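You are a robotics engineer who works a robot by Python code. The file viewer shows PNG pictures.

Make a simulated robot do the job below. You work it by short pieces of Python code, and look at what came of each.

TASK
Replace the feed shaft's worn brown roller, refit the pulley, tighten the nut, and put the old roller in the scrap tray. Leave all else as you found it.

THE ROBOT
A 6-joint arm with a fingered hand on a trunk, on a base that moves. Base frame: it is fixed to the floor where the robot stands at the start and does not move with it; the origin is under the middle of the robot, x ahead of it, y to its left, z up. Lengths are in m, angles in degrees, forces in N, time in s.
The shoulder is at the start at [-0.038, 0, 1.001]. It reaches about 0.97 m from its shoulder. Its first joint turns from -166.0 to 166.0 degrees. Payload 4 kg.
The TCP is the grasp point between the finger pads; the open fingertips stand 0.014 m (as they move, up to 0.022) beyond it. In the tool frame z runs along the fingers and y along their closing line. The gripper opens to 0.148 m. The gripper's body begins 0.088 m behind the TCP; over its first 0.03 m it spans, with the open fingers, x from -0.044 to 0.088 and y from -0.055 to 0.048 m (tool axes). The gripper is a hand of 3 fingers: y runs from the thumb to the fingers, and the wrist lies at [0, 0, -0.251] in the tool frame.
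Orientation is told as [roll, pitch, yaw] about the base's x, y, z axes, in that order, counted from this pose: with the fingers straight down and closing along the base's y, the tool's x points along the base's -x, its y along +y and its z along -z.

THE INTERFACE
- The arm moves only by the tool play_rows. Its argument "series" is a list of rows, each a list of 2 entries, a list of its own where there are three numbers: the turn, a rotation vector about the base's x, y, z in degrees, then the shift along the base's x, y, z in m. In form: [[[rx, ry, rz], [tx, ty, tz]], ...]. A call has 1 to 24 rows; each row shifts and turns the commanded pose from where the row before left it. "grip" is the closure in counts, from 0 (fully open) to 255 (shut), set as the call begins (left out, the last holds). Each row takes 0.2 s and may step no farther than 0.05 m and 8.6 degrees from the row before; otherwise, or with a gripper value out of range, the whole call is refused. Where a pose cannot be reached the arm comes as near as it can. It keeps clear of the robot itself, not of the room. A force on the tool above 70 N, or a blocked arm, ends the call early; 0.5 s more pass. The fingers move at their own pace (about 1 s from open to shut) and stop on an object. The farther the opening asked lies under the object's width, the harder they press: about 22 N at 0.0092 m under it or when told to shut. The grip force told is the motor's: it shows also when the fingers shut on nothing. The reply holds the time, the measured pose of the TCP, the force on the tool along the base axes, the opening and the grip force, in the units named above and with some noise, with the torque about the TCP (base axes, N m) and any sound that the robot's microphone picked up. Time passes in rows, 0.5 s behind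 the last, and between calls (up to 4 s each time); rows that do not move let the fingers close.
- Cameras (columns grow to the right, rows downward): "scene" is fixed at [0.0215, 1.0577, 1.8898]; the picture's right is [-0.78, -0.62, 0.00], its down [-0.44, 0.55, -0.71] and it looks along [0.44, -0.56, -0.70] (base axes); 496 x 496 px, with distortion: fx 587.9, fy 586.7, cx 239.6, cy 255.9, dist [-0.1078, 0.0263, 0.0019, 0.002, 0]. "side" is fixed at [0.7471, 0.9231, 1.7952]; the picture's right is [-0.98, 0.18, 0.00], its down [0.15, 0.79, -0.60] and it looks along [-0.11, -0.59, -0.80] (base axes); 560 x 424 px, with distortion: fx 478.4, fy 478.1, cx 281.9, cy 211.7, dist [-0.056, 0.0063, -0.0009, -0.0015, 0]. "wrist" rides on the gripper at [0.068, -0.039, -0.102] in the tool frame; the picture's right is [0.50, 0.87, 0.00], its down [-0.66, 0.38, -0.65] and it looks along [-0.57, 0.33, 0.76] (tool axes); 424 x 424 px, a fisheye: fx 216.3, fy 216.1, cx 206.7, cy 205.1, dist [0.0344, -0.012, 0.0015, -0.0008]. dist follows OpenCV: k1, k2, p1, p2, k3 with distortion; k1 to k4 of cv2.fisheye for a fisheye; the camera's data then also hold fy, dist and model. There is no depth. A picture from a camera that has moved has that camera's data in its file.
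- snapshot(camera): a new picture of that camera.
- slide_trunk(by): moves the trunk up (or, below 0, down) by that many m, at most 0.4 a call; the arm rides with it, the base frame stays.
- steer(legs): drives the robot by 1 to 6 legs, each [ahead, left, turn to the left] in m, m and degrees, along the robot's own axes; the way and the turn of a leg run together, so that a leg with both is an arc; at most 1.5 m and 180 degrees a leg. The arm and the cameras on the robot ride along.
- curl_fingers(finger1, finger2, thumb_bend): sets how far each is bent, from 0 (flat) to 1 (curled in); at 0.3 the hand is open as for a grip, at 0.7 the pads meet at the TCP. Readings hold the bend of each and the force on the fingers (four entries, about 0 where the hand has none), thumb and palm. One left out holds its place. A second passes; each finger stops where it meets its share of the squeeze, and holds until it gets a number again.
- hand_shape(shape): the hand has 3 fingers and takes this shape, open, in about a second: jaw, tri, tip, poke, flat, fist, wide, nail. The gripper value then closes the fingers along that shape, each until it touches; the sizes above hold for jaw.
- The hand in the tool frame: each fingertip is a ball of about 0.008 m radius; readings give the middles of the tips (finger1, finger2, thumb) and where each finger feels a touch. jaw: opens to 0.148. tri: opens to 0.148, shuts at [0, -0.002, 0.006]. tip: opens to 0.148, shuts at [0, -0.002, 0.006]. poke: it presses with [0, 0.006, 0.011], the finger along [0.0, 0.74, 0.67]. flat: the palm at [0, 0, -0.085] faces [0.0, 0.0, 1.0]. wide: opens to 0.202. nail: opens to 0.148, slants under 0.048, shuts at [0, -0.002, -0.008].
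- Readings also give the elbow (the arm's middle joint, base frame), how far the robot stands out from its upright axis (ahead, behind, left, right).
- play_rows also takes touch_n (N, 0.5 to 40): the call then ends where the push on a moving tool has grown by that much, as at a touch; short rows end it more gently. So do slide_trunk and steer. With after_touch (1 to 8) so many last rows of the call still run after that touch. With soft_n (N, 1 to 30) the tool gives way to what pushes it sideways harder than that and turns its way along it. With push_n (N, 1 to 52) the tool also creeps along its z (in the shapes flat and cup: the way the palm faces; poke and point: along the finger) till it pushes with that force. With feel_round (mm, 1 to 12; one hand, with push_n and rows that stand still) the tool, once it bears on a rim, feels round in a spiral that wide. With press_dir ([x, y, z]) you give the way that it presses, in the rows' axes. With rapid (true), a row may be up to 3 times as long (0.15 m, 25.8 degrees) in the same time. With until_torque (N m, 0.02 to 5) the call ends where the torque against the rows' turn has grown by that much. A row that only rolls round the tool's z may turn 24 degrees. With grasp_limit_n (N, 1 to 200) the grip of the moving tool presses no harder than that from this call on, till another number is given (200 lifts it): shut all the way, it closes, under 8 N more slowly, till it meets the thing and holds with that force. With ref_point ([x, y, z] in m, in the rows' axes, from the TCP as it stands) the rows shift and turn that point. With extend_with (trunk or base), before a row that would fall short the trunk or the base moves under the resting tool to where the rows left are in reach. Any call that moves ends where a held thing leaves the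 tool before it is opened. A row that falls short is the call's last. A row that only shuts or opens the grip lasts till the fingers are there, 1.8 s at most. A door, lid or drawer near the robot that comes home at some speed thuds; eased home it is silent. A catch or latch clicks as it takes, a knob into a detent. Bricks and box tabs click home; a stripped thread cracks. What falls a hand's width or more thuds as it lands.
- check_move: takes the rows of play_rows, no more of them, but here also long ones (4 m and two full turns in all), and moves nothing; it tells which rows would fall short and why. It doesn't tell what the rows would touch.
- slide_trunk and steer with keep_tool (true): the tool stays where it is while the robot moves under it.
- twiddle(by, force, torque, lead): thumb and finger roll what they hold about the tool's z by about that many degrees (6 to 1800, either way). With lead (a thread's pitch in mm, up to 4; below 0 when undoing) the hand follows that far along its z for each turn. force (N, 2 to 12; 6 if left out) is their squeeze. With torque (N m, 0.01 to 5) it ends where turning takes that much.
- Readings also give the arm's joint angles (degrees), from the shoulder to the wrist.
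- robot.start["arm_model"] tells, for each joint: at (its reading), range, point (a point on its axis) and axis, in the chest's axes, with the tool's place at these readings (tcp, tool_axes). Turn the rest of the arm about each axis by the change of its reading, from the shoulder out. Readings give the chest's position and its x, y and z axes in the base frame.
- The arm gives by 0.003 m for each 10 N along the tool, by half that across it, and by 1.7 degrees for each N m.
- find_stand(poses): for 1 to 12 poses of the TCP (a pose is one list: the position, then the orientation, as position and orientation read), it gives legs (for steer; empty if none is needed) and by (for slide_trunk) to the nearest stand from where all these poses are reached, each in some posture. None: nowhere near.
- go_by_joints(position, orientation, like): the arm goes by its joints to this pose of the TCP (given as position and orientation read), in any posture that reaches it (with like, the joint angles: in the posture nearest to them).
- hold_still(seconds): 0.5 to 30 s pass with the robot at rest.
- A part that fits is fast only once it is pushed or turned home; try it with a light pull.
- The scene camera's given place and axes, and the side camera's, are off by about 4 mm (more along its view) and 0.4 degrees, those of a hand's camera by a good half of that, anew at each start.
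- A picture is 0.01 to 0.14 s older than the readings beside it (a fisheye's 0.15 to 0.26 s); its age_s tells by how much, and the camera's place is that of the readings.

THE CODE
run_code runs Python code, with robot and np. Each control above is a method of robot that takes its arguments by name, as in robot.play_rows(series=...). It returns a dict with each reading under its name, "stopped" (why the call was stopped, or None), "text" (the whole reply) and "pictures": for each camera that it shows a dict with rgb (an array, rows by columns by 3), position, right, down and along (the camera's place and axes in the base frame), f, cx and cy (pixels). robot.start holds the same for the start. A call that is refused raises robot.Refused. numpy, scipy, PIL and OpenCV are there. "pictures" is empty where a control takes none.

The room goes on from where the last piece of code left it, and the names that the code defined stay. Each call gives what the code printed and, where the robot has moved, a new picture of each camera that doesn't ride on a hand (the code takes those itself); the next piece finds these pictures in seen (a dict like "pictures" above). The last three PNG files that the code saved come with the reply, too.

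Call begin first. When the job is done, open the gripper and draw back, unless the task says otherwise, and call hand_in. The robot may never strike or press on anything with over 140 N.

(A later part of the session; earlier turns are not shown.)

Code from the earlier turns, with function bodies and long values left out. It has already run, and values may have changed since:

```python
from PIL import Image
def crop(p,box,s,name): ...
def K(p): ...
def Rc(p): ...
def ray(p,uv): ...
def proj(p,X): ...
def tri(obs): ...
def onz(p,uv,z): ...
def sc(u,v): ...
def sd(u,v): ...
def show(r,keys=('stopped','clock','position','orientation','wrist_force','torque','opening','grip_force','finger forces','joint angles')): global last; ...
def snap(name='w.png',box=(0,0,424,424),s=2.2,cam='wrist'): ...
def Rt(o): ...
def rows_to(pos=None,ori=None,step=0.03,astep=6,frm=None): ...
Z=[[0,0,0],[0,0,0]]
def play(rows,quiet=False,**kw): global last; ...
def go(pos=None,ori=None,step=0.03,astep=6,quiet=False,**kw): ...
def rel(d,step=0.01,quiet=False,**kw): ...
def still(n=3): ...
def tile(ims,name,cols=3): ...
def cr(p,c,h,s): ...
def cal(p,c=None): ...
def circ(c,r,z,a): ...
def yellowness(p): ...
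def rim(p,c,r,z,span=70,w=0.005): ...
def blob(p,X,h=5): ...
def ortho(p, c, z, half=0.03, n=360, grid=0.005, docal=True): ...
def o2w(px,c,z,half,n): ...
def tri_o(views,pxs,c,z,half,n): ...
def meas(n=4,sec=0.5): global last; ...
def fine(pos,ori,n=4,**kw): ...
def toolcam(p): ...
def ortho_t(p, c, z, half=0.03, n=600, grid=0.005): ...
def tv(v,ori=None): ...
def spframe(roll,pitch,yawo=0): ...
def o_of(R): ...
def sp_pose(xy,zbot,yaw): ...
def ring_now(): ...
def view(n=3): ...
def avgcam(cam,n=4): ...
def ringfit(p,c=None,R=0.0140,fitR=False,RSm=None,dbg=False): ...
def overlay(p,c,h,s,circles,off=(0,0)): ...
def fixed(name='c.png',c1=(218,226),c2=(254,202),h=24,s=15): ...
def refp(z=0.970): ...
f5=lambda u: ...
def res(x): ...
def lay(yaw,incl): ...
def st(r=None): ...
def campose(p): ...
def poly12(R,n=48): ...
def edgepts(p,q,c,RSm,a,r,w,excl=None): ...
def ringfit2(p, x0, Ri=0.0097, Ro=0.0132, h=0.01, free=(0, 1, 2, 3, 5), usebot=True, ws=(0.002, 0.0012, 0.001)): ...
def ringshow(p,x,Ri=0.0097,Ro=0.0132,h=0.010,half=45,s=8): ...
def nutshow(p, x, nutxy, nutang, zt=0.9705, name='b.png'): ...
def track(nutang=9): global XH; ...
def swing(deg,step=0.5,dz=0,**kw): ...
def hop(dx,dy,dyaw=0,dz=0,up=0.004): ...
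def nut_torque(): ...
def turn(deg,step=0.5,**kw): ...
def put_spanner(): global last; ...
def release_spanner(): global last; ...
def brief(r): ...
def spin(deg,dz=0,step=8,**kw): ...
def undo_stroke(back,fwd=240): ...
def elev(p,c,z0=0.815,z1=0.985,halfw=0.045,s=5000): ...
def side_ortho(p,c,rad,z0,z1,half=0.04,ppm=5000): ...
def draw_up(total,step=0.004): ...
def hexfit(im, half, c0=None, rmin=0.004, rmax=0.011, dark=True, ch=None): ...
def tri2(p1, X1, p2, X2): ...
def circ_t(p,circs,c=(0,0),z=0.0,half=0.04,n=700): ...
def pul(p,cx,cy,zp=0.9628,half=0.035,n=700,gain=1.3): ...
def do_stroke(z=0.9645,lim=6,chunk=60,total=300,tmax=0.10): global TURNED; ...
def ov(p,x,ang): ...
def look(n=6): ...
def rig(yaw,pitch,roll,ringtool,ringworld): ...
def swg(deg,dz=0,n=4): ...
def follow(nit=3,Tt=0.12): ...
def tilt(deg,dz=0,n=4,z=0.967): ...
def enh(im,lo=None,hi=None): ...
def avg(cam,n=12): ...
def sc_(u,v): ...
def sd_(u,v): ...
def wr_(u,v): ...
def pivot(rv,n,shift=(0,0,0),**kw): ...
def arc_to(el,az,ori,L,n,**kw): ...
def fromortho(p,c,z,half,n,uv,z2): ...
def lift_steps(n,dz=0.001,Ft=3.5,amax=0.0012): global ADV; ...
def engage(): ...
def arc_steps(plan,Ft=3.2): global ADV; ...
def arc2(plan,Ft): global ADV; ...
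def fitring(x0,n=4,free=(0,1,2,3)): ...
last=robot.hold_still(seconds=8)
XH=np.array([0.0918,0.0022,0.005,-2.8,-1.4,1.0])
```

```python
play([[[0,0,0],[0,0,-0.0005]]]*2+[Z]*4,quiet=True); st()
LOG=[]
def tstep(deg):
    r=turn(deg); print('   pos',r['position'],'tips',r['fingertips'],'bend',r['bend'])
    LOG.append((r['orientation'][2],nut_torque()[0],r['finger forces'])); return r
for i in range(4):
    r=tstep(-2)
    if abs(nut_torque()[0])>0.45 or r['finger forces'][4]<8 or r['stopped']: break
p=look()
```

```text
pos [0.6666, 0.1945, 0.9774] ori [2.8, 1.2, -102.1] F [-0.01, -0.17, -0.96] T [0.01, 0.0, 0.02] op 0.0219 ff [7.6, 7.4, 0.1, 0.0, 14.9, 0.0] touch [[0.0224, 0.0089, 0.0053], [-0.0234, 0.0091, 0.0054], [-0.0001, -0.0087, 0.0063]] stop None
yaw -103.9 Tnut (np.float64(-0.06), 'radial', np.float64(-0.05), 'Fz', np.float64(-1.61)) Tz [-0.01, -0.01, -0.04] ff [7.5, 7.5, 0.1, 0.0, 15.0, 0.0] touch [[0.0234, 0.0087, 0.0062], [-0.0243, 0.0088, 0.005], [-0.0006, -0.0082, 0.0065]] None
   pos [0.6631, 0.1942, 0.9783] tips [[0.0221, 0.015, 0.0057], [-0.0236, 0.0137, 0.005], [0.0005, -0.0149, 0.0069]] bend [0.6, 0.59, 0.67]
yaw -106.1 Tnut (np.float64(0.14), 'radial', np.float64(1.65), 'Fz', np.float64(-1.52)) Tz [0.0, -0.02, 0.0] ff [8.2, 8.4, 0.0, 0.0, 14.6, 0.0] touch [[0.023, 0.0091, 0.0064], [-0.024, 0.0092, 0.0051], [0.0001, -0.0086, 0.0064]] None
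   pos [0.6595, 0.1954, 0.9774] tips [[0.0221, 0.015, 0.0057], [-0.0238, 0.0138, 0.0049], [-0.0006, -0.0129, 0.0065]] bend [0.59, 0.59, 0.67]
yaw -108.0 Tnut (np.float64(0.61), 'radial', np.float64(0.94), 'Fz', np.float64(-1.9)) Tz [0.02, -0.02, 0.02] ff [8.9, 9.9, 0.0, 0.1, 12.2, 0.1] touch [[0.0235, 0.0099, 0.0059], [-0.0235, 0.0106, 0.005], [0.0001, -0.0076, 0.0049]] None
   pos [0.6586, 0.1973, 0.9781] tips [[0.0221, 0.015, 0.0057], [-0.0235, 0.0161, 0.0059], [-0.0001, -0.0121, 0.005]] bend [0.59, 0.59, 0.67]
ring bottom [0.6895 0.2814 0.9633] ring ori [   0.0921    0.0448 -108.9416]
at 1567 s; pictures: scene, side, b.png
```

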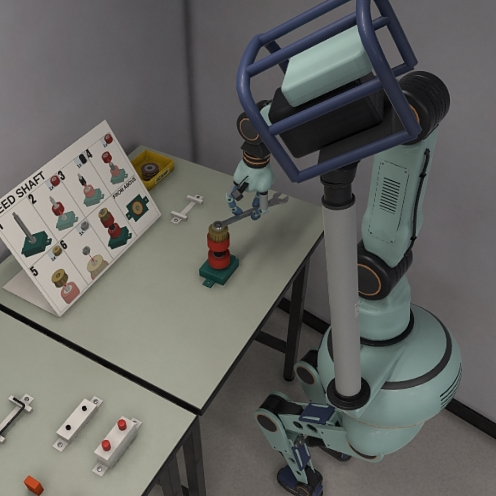

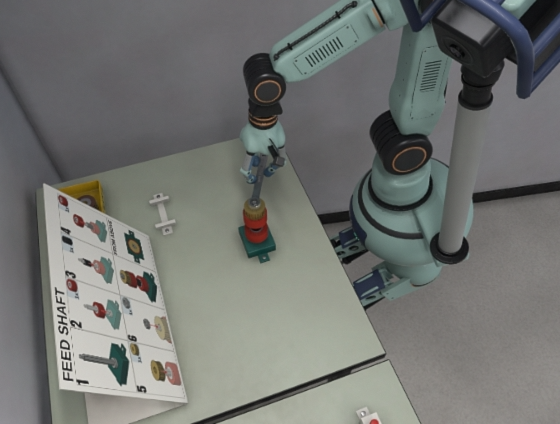

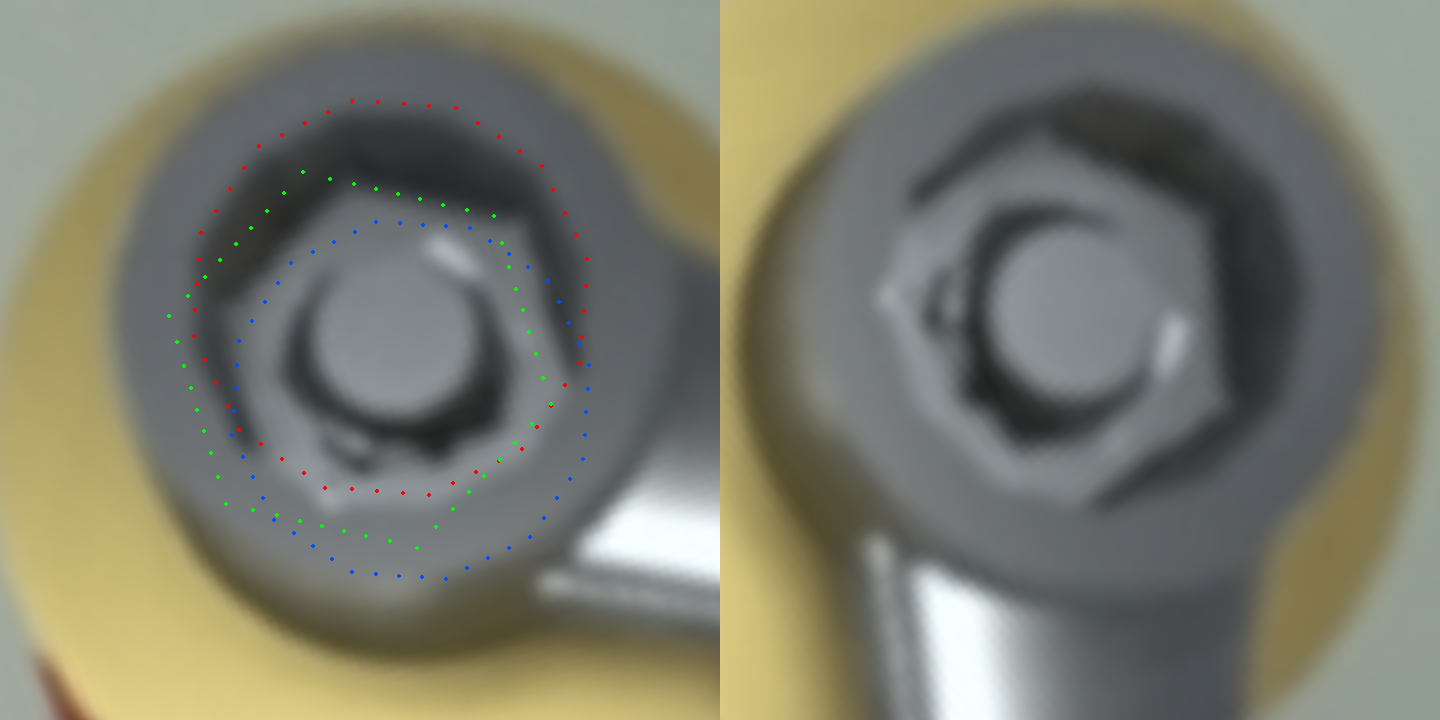

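```python
for i in range(4):
    r=tstep(-1)
    if abs(nut_torque()[0])>1.1 or r['finger forces'][4]<7 or r['stopped']: break
    t=r.get('touch')
    if t is None or any(q is None for q in t) or any(abs(q[2]-0.0058)>0.003 for q in t): break
p=look()
ortho_t(p,(0.02,0.0),0.003,half=0.11,n=880,grid=0.01).save('a.png')
```

```text
yaw -109.4 Tnut (np.float64(0.99), 'radial', np.float64(1.1), 'Fz', np.float64(-0.55)) Tz [-0.06, -0.03, 0.01] ff [8.7, 9.4, 0.1, 0.0, 6.0, 0.0] touch [[0.0228, 0.0081, 0.004], [-0.0227, 0.0095, 0.0055], [-0.0002, -0.0078, 0.007]] None
   pos [0.6586, 0.1974, 0.9782] tips [[0.0238, 0.014, 0.0062], [-0.0224, 0.0161, 0.0075], [-0.0002, -0.0139, 0.0073]] bend [0.6, 0.59, 0.68]
ring bottom [0.6916 0.2808 0.9632] ring ori [   0.5715    0.1709 -110.4484]
at 1568 s; pictures: scene, side, b.png, a.png
```

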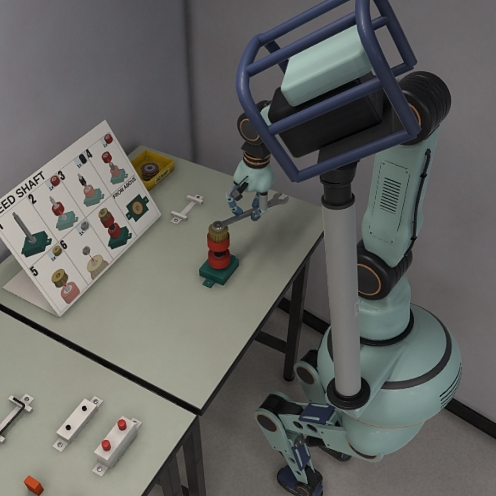

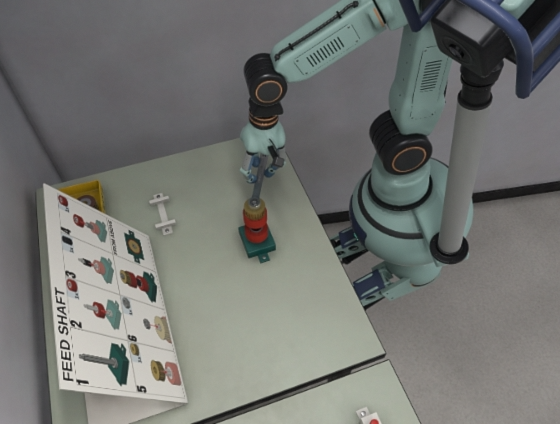

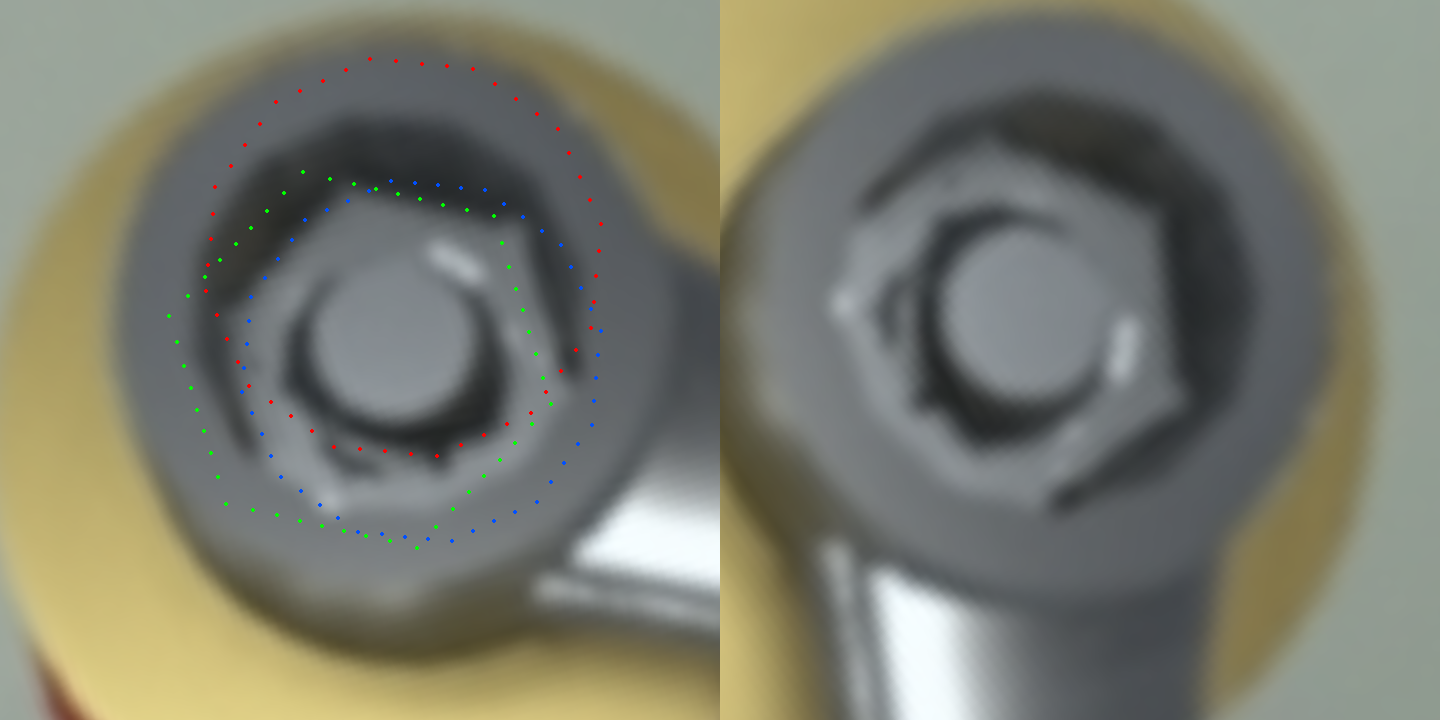

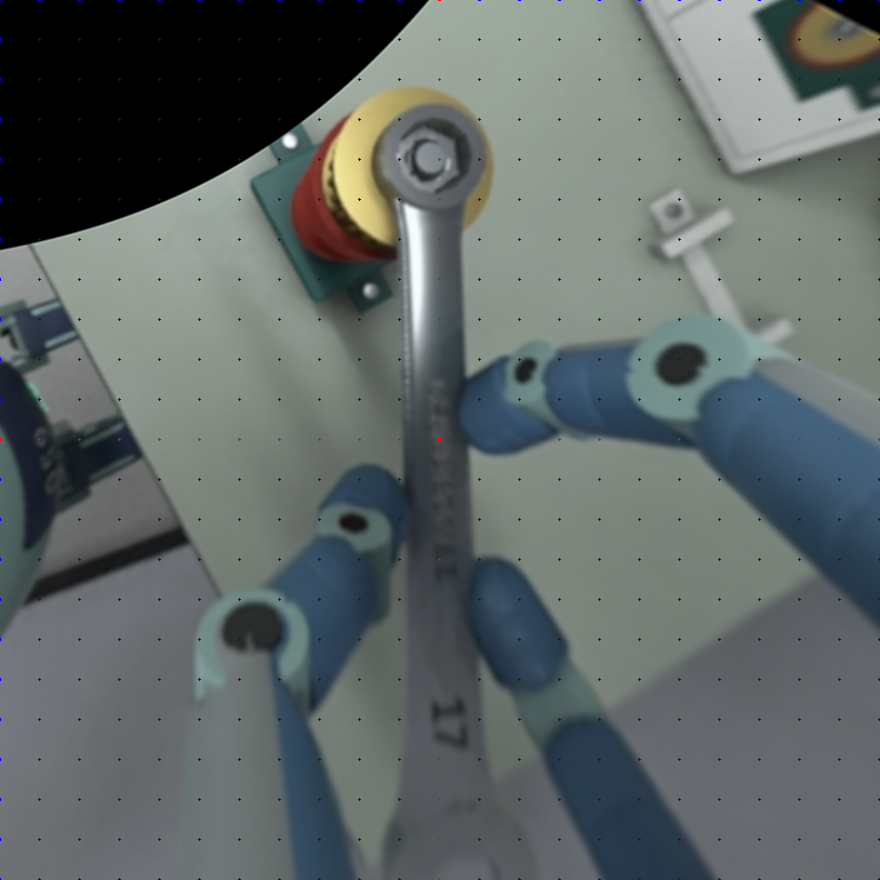

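```python
for i in range(5):
    r=tstep(+1)
    if abs(nut_torque()[0])<0.12 or r['stopped']: break
p=look(); 
ortho_t(p,(0.02,0.0),0.003,half=0.11,n=880,grid=0.01).save('a.png')
```

```text
yaw -108.3 Tnut (np.float64(0.66), 'radial', np.float64(-0.7), 'Fz', np.float64(-1.56)) Tz [0.03, -0.04, 0.08] ff [7.2, 8.6, 0.0, 0.0, 8.3, 0.0] touch [[0.0236, 0.0102, 0.0068], [-0.0237, 0.0115, 0.0051], [0.0001, -0.0069, 0.0079]] None
   pos [0.6583, 0.1976, 0.9786] tips [[0.0236, 0.0156, 0.007], [-0.0236, 0.0159, 0.0061], [0.0, -0.013, 0.0061]] bend [0.59, 0.59, 0.68]
yaw -107.3 Tnut (np.float64(0.46), 'radial', np.float64(0.58), 'Fz', np.float64(-1.58)) Tz [0.02, -0.02, -0.02] ff [3.1, 3.6, 0.1, 0.1, 3.5, 0.0] touch [[0.0245, 0.0091, 0.0063], [-0.0236, 0.0092, 0.0061], [-0.0003, -0.0079, 0.0071]] None
   pos [0.6588, 0.195, 0.9764] tips [[0.0234, 0.015, 0.0064], [-0.0229, 0.0153, 0.0071], [-0.0006, -0.014, 0.0056]] bend [0.59, 0.59, 0.68]
yaw -106.5 Tnut (np.float64(0.15), 'radial', np.float64(0.47), 'Fz', np.float64(-0.77)) Tz [0.06, -0.01, -0.03] ff [6.0, 6.0, 0.0, 0.0, 10.8, 0.0] touch [[0.0274, 0.0094, 0.0066], [-0.0225, 0.009, 0.0066], [0.0, -0.0083, 0.0058]] None
   pos [0.6593, 0.1946, 0.9769] tips [[0.0266, 0.0155, 0.0051], [-0.0234, 0.0153, 0.0062], [-0.0004, -0.0143, 0.0053]] bend [0.58, 0.6, 0.67]
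yaw -105.7 Tnut (np.float64(0.3), 'radial', np.float64(0.66), 'Fz', np.float64(1.93)) Tz [0.07, -0.1, -0.05] ff [5.3, 1.7, 0.0, 0.1, 0.0, 0.0] touch [[0.0292, 0.0074, 0.0125], [-0.0232, 0.0076, 0.0149], None] None
   pos [0.6627, 0.1948, 0.9785] tips [[0.0277, 0.0132, 0.0053], [-0.021, 0.0128, 0.0057], [-0.0006, -0.0165, 0.0083]] bend [0.58, 0.61, 0.67]
{'stopped': 'stopped in row 4: the held thing left the tool; the commanded pose is now the measured one', 'clock': 1574.4, 'position': [0.6609, 0.1948, 0.9784], 'orientation': [3.1, 1.3, -104.4], 'wrist_force': [-0.7, -1.6, 2.6], 'torque': [0.0, -0.01, -0.01], 'opening': 0.0165, 'grip_force': 1.3, 'finger forces': [3.0, 0.0, 0.0, 0.1, 0.0, 0.0], 'joint angles': [-0.8, -16.1, 0.0, 126.5, 0.4, 55.0, 14.9]}
yaw -104.4 Tnut (np.float64(-0.11), 'radial', np.float64(0.57), 'Fz', np.float64(-0.56)) Tz [0.0, -0.01, -0.01] ff [3.0, 0.0, 0.0, 0.1, 0.0, 0.0] touch [[0.0212, 0.008, 0.0147], None, None] stopped in row 4: the held thing left the tool; the commanded pose is now the measured one
   pos [0.6609, 0.1948, 0.9784] tips [[0.0198, 0.0127, 0.0048], [-0.0238, 0.0135, 0.0059], [0.0001, -0.0114, 0.0058]] bend [0.62, 0.6, 0.68]
ring bottom [0.687  0.2824 0.9634] ring ori [   0.2336   -0.0237 -105.4329]
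at 1574 s; pictures: scene, side, b.png, a.png
```

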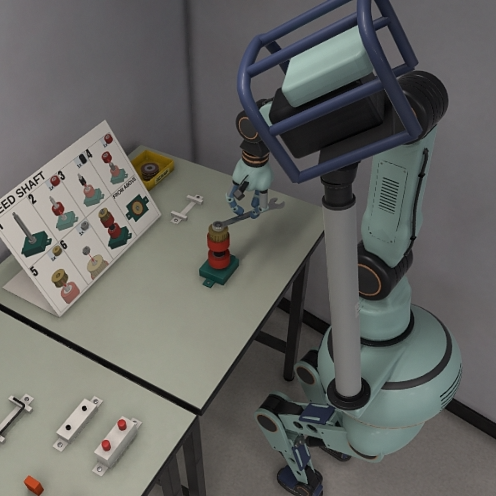

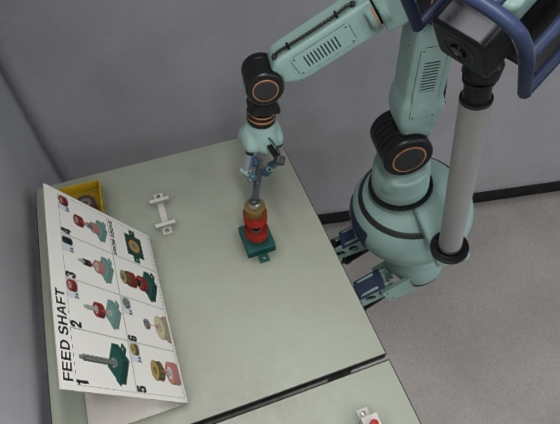

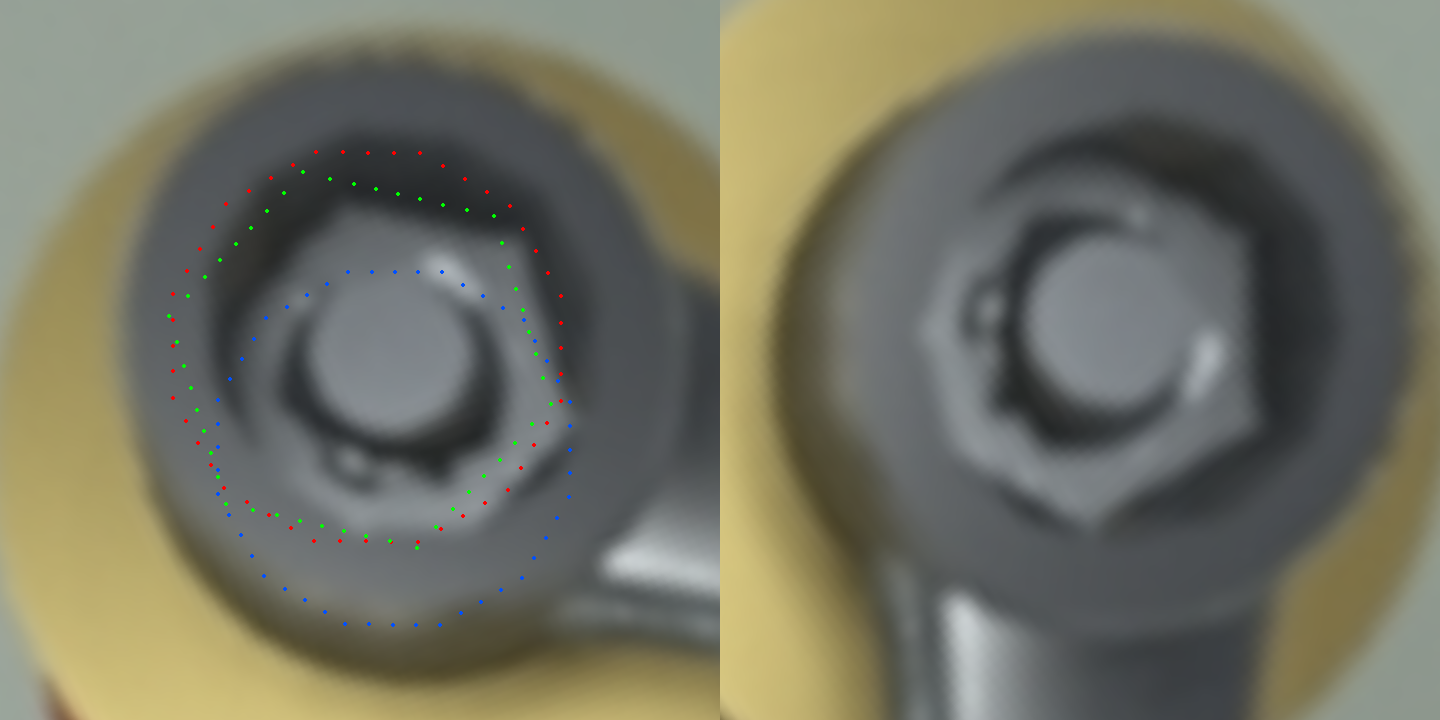

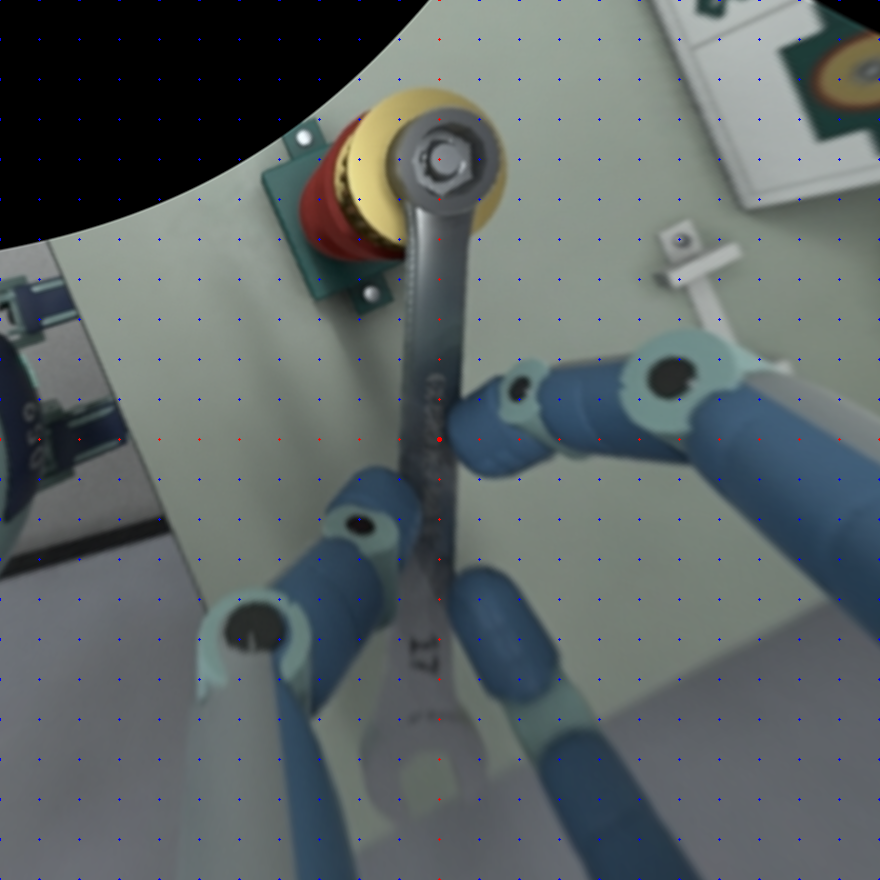

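```python
r=play([[[0,0,0],[0,0,0.002]]]*2+[Z]*2,quiet=True); st()
p=view(3)
ortho_t(p,(0.02,0.0),0.022,half=0.11,n=880,grid=0.01).save('a.png')
Image.fromarray(p['rgb']).resize((848,848),Image.BICUBIC).save('b.png')
fixed(c1=(248,212),c2=(258,182),h=45,s=8)
print(last['fingertips'])
```

```text
pos [0.661, 0.1948, 0.9806] ori [3.1, 1.2, -104.4] F [0.27, 0.04, 0.04] T [0.02, -0.04, -0.02] op 0.0177 ff [0.0, 0.0, 0.0, 0.0, 0.0, 0.0] touch None stop None
[[0.0171, 0.017, 0.0062], [-0.0227, 0.0131, 0.0057], [0.0001, -0.0114, 0.0058]]
at 1575 s; pictures: scene, side, a.png, b.png, c.png
```

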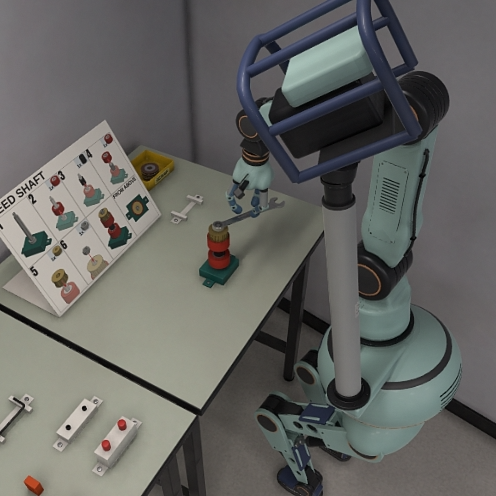

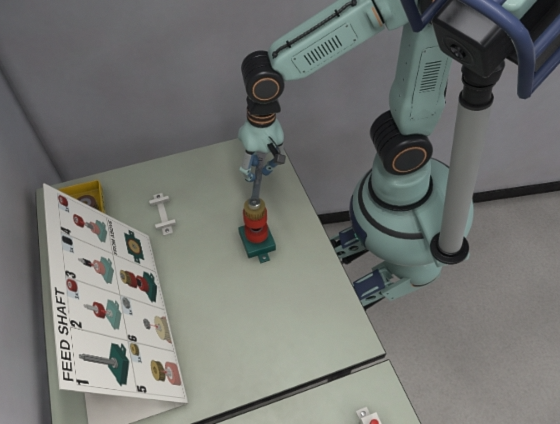

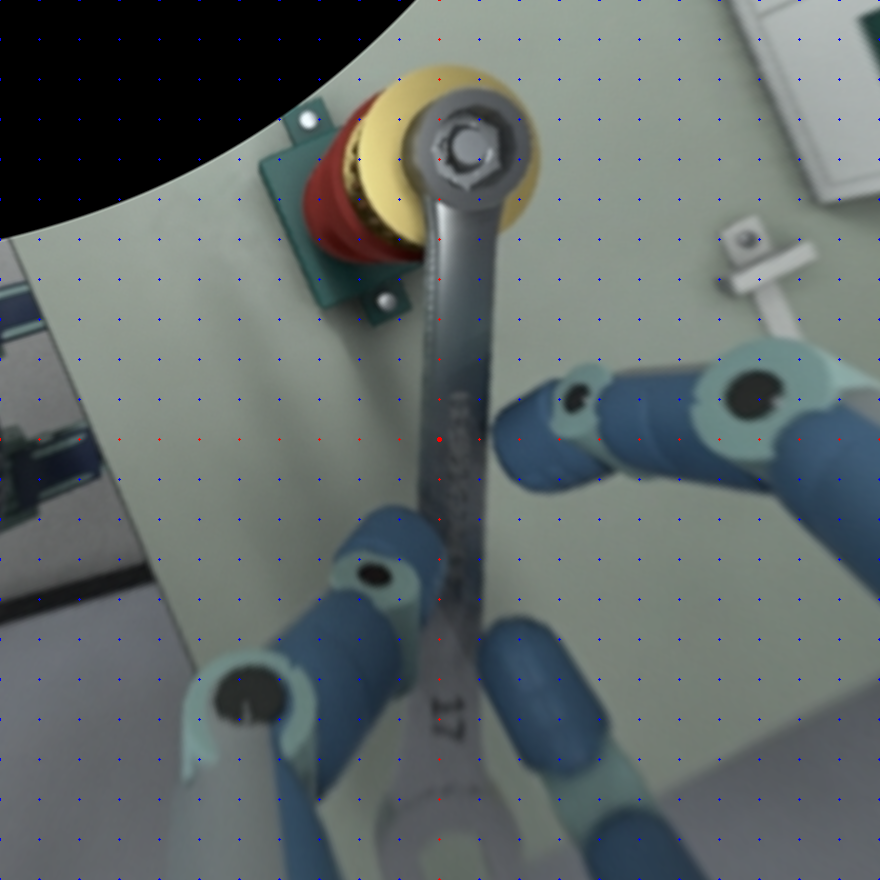

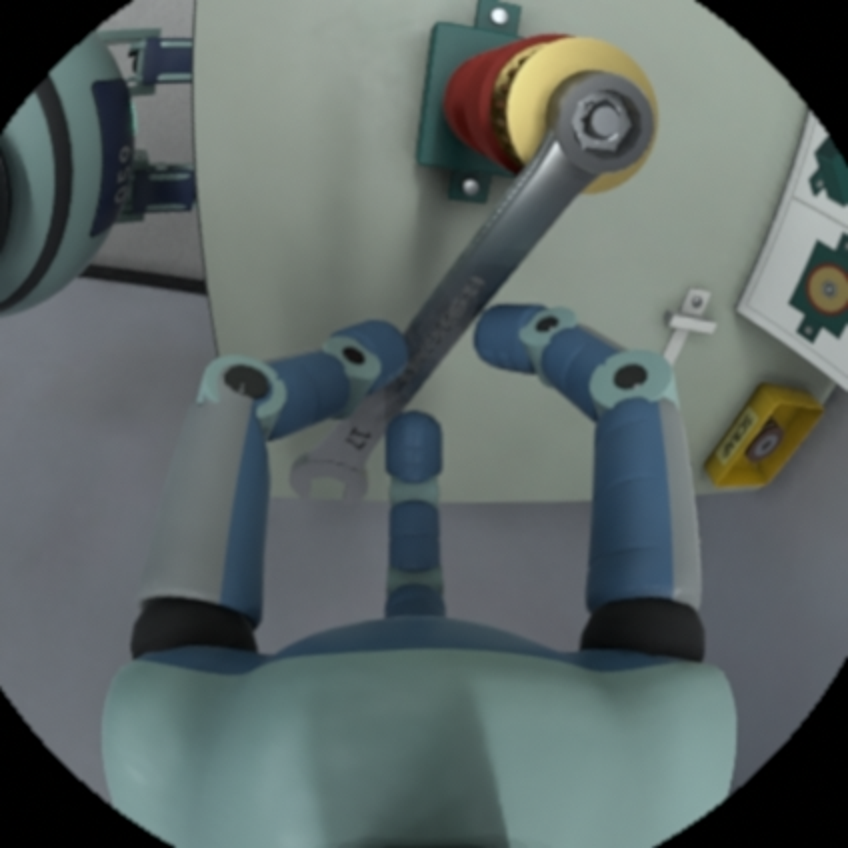

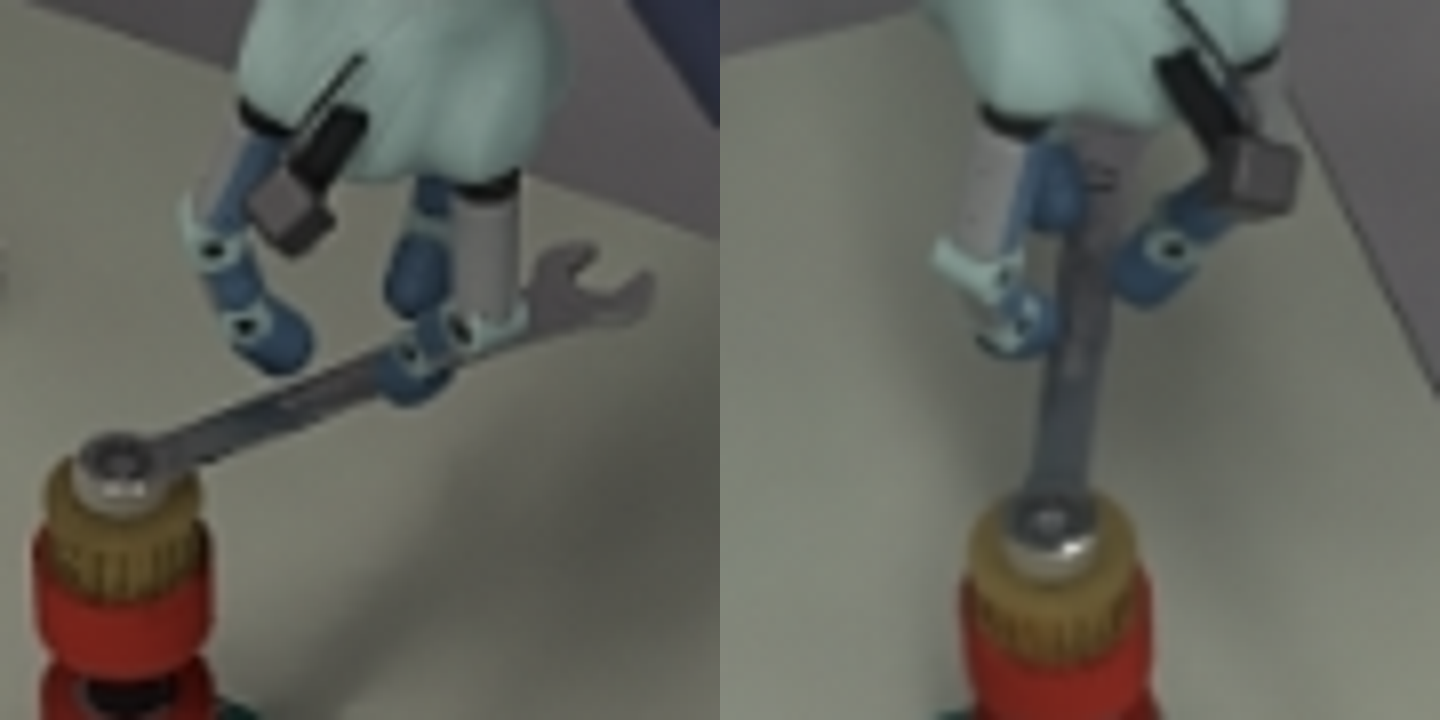

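```python
pH=p
q=cal(pH); qt=cal(toolcam(pH))
def onsphere(q,uv,c,R):
    o,d=ray(q,uv); b=(o-c)@d; disc=b*b-((o-c)@(o-c)-R*R); return o+d*(-b+np.sqrt(disc))
# ring top centre in the tool frame
o,d=ray(qt,(604/2-.5,121/2-.5)); 
T=np.array(last['position']); R=Rt(last['orientation'])
for zt in (0.006,0.008,0.010): 
    c=o+d*((zt-o[2])/d[2]); J=onsphere(qt,(327/2-.5,476/2-.5),c,0.1748); print(c,J,np.degrees(np.arcsin((J-c)[2]/0.1748)),T+R@c,T+R@J)
s=seen['scene']; o2,d2=ray(s,(275.4,201.5)); o1,d1=ray(q,(327/2-.5,476/2-.5))
A=np.stack([d1,-d2],1); t=np.linalg.lstsq(A,o2-o1,rcond=None)[0]; print(o1+d1*t[0],o2+d2*t[1])
o2,d2=ray(s,(203+120/8-.5,167+460/8-.5)); o1,d1=ray(q,(604/2-.5,121/2-.5))
A=np.stack([d1,-d2],1); t=np.linalg.lstsq(A,o2-o1,rcond=None)[0]; print(o1+d1*t[0],o2+d2*t[1])
```

```text
[0.0898 0.001  0.006 ] [-0.0837  0.0014  0.0268] 6.829732558235502 [0.6846 0.2816 0.9765] [0.643  0.1136 0.9522]
[0.0902 0.0017 0.008 ] [-0.0836  0.0013  0.0266] 6.124734756327202 [0.6856 0.2818 0.9746] [0.643  0.1137 0.9523]
[0.0906 0.0025 0.01  ] [-0.0834  0.0013  0.0265] 5.412785575605985 [0.6865 0.282  0.9727] [0.643  0.1139 0.9525]
[0.6419 0.1393 0.9743] [0.6432 0.1345 0.9801]
[0.6873 0.2812 0.9724] [0.7009 0.2849 0.9794]
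at 1575 s; pictures: none, as the robot has not moved
```

```python
def onplane(q,uv,n,dd):
    o,d=ray(q,uv); n=np.array(n,float); return o+d*((dd-o@n)/(d@n))
for off in (0.008,0.010):
    print('thumb DIP',onplane(qt,(353/2-.5,355/2-.5),[1,0,0],off),'PIP',onplane(qt,(247/2-.5,383/2-.5),[1,0,0],off))
    n=np.array([0.5,-0.866,0])
    for nm,uv in (('f1 DIP',(546,323)),('f1 PIP',(630,376))):
        X=onplane(qt,(uv[0]/2-.5,uv[1]/2-.5),n,off-0.004); print(nm,X,'radial',X@np.array([0.866,0.5,0]))
print(last['fingertips'],last['bend'])
```

```text
thumb DIP [ 0.008  -0.0229 -0.0112] PIP [ 0.008  -0.0438 -0.0364]
f1 DIP [ 0.0386  0.0177 -0.0048] radial 0.04229520886590579
f1 PIP [ 0.0483  0.0233 -0.0359] radial 0.053518829102468454
thumb DIP [ 0.01   -0.0234 -0.0142] PIP [ 0.01   -0.0437 -0.0386]
f1 DIP [ 0.0395  0.0159 -0.0079] radial 0.042189355410824185
f1 PIP [ 0.049   0.0213 -0.0379] radial 0.0530648063223956
[[0.0171, 0.017, 0.0062], [-0.0227, 0.0131, 0.0057], [0.0001, -0.0114, 0.0058]] [0.62, 0.6, 0.68]
at 1575 s; pictures: none, as the robot has not moved
```

```python
T=np.array(last['position']); R=Rt(last['orientation'])
COM=T+R@np.array([-0.0095,0.002,0.023]); print('COM',COM)
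OC=[0,0,-104.3]; TC=COM-Rt(OC)@np.array([0.001,-0.001,-0.026]); print('TC',TC)
play([[[0,0,0],[0,0,0.005]]]*2,quiet=True)
last=robot.curl_fingers(finger1=0.47,finger2=0.47,thumb_bend=0.52)
go([TC[0],TC[1],0.978],OC,step=0.005,astep=2,quiet=True); st(); print(last['fingertips'])
p=view(2)
ortho_t(p,(0.02,0.0),last['position'][2]-0.961,half=0.11,n=880,grid=0.01).save('a.png')
fixed(c1=(248,212),c2=(258,182),h=45,s=8)
```

```text
COM [0.6619 0.1853 0.9575]
TC [0.6626 0.184  0.9315]
pos [0.6631, 0.1854, 0.978] ori [0.3, 0.2, -104.3] F [-0.3, 0.5, 0.4] T [0.0, 0.0, 0.03] op 0.0648 ff [0.1, 0.1, 0.0, 0.1, 0.1, 0.1] touch None stop None
[[0.0441, 0.0243, 0.0064], [-0.0446, 0.025, 0.0055], [0.0, -0.0421, 0.0058]]
at 1579 s; pictures: scene, side, a.png, c.png
```

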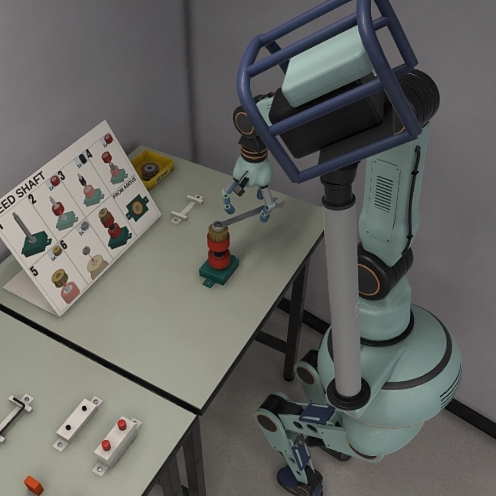

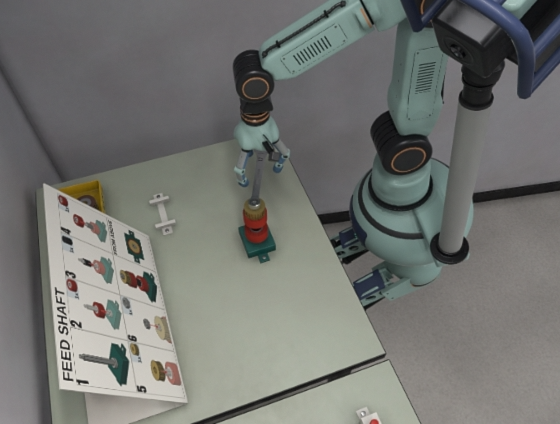

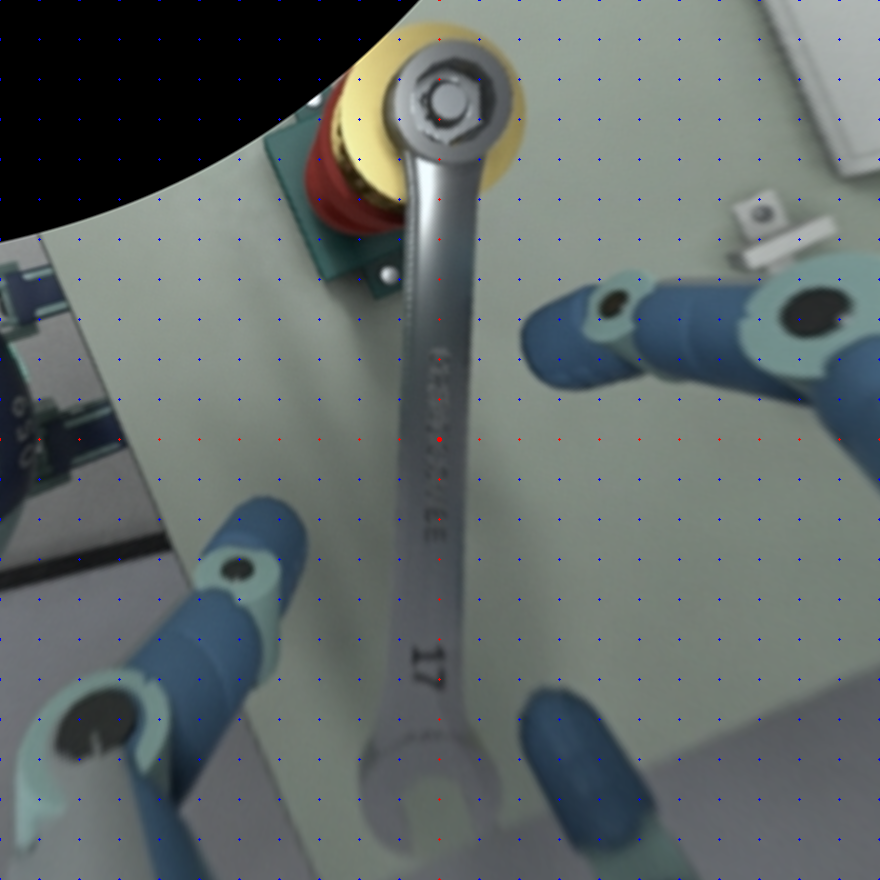

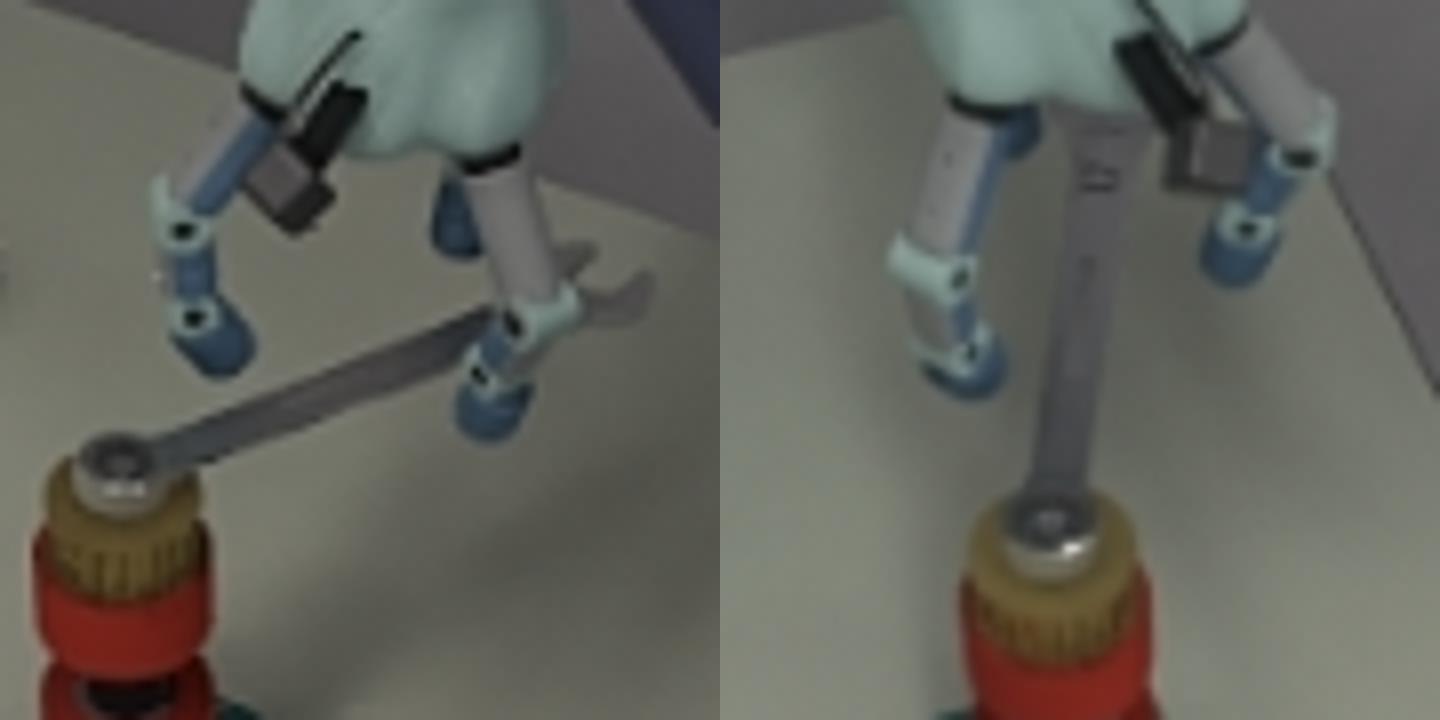

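```python
d=tv([0,-0.001,0]); d[2]=0.932-last['position'][2]
r=rel(d,step=0.005,touch_n=2.5,quiet=True); print(r['stopped']); st(still(2))
p=view(2)
ortho_t(p,(0.02,0.0),last['position'][2]-0.961,half=0.11,n=880,grid=0.01).save('a.png')
Image.fromarray(p['rgb']).resize((848,848),Image.BICUBIC).save('b.png')
fixed(c1=(248,218),c2=(258,190),h=45,s=8)
```

```text
None
pos [0.6622, 0.1842, 0.9314] ori [0.3, 0.1, -104.3] F [-0.11, -0.27, 0.13] T [-0.04, -0.01, -0.01] op 0.0648 ff [0.1, 0.0, 0.0, 0.0, 0.0, 0.0] touch None stop None
at 1581 s; pictures: scene, side, a.png, b.png, c.png
```

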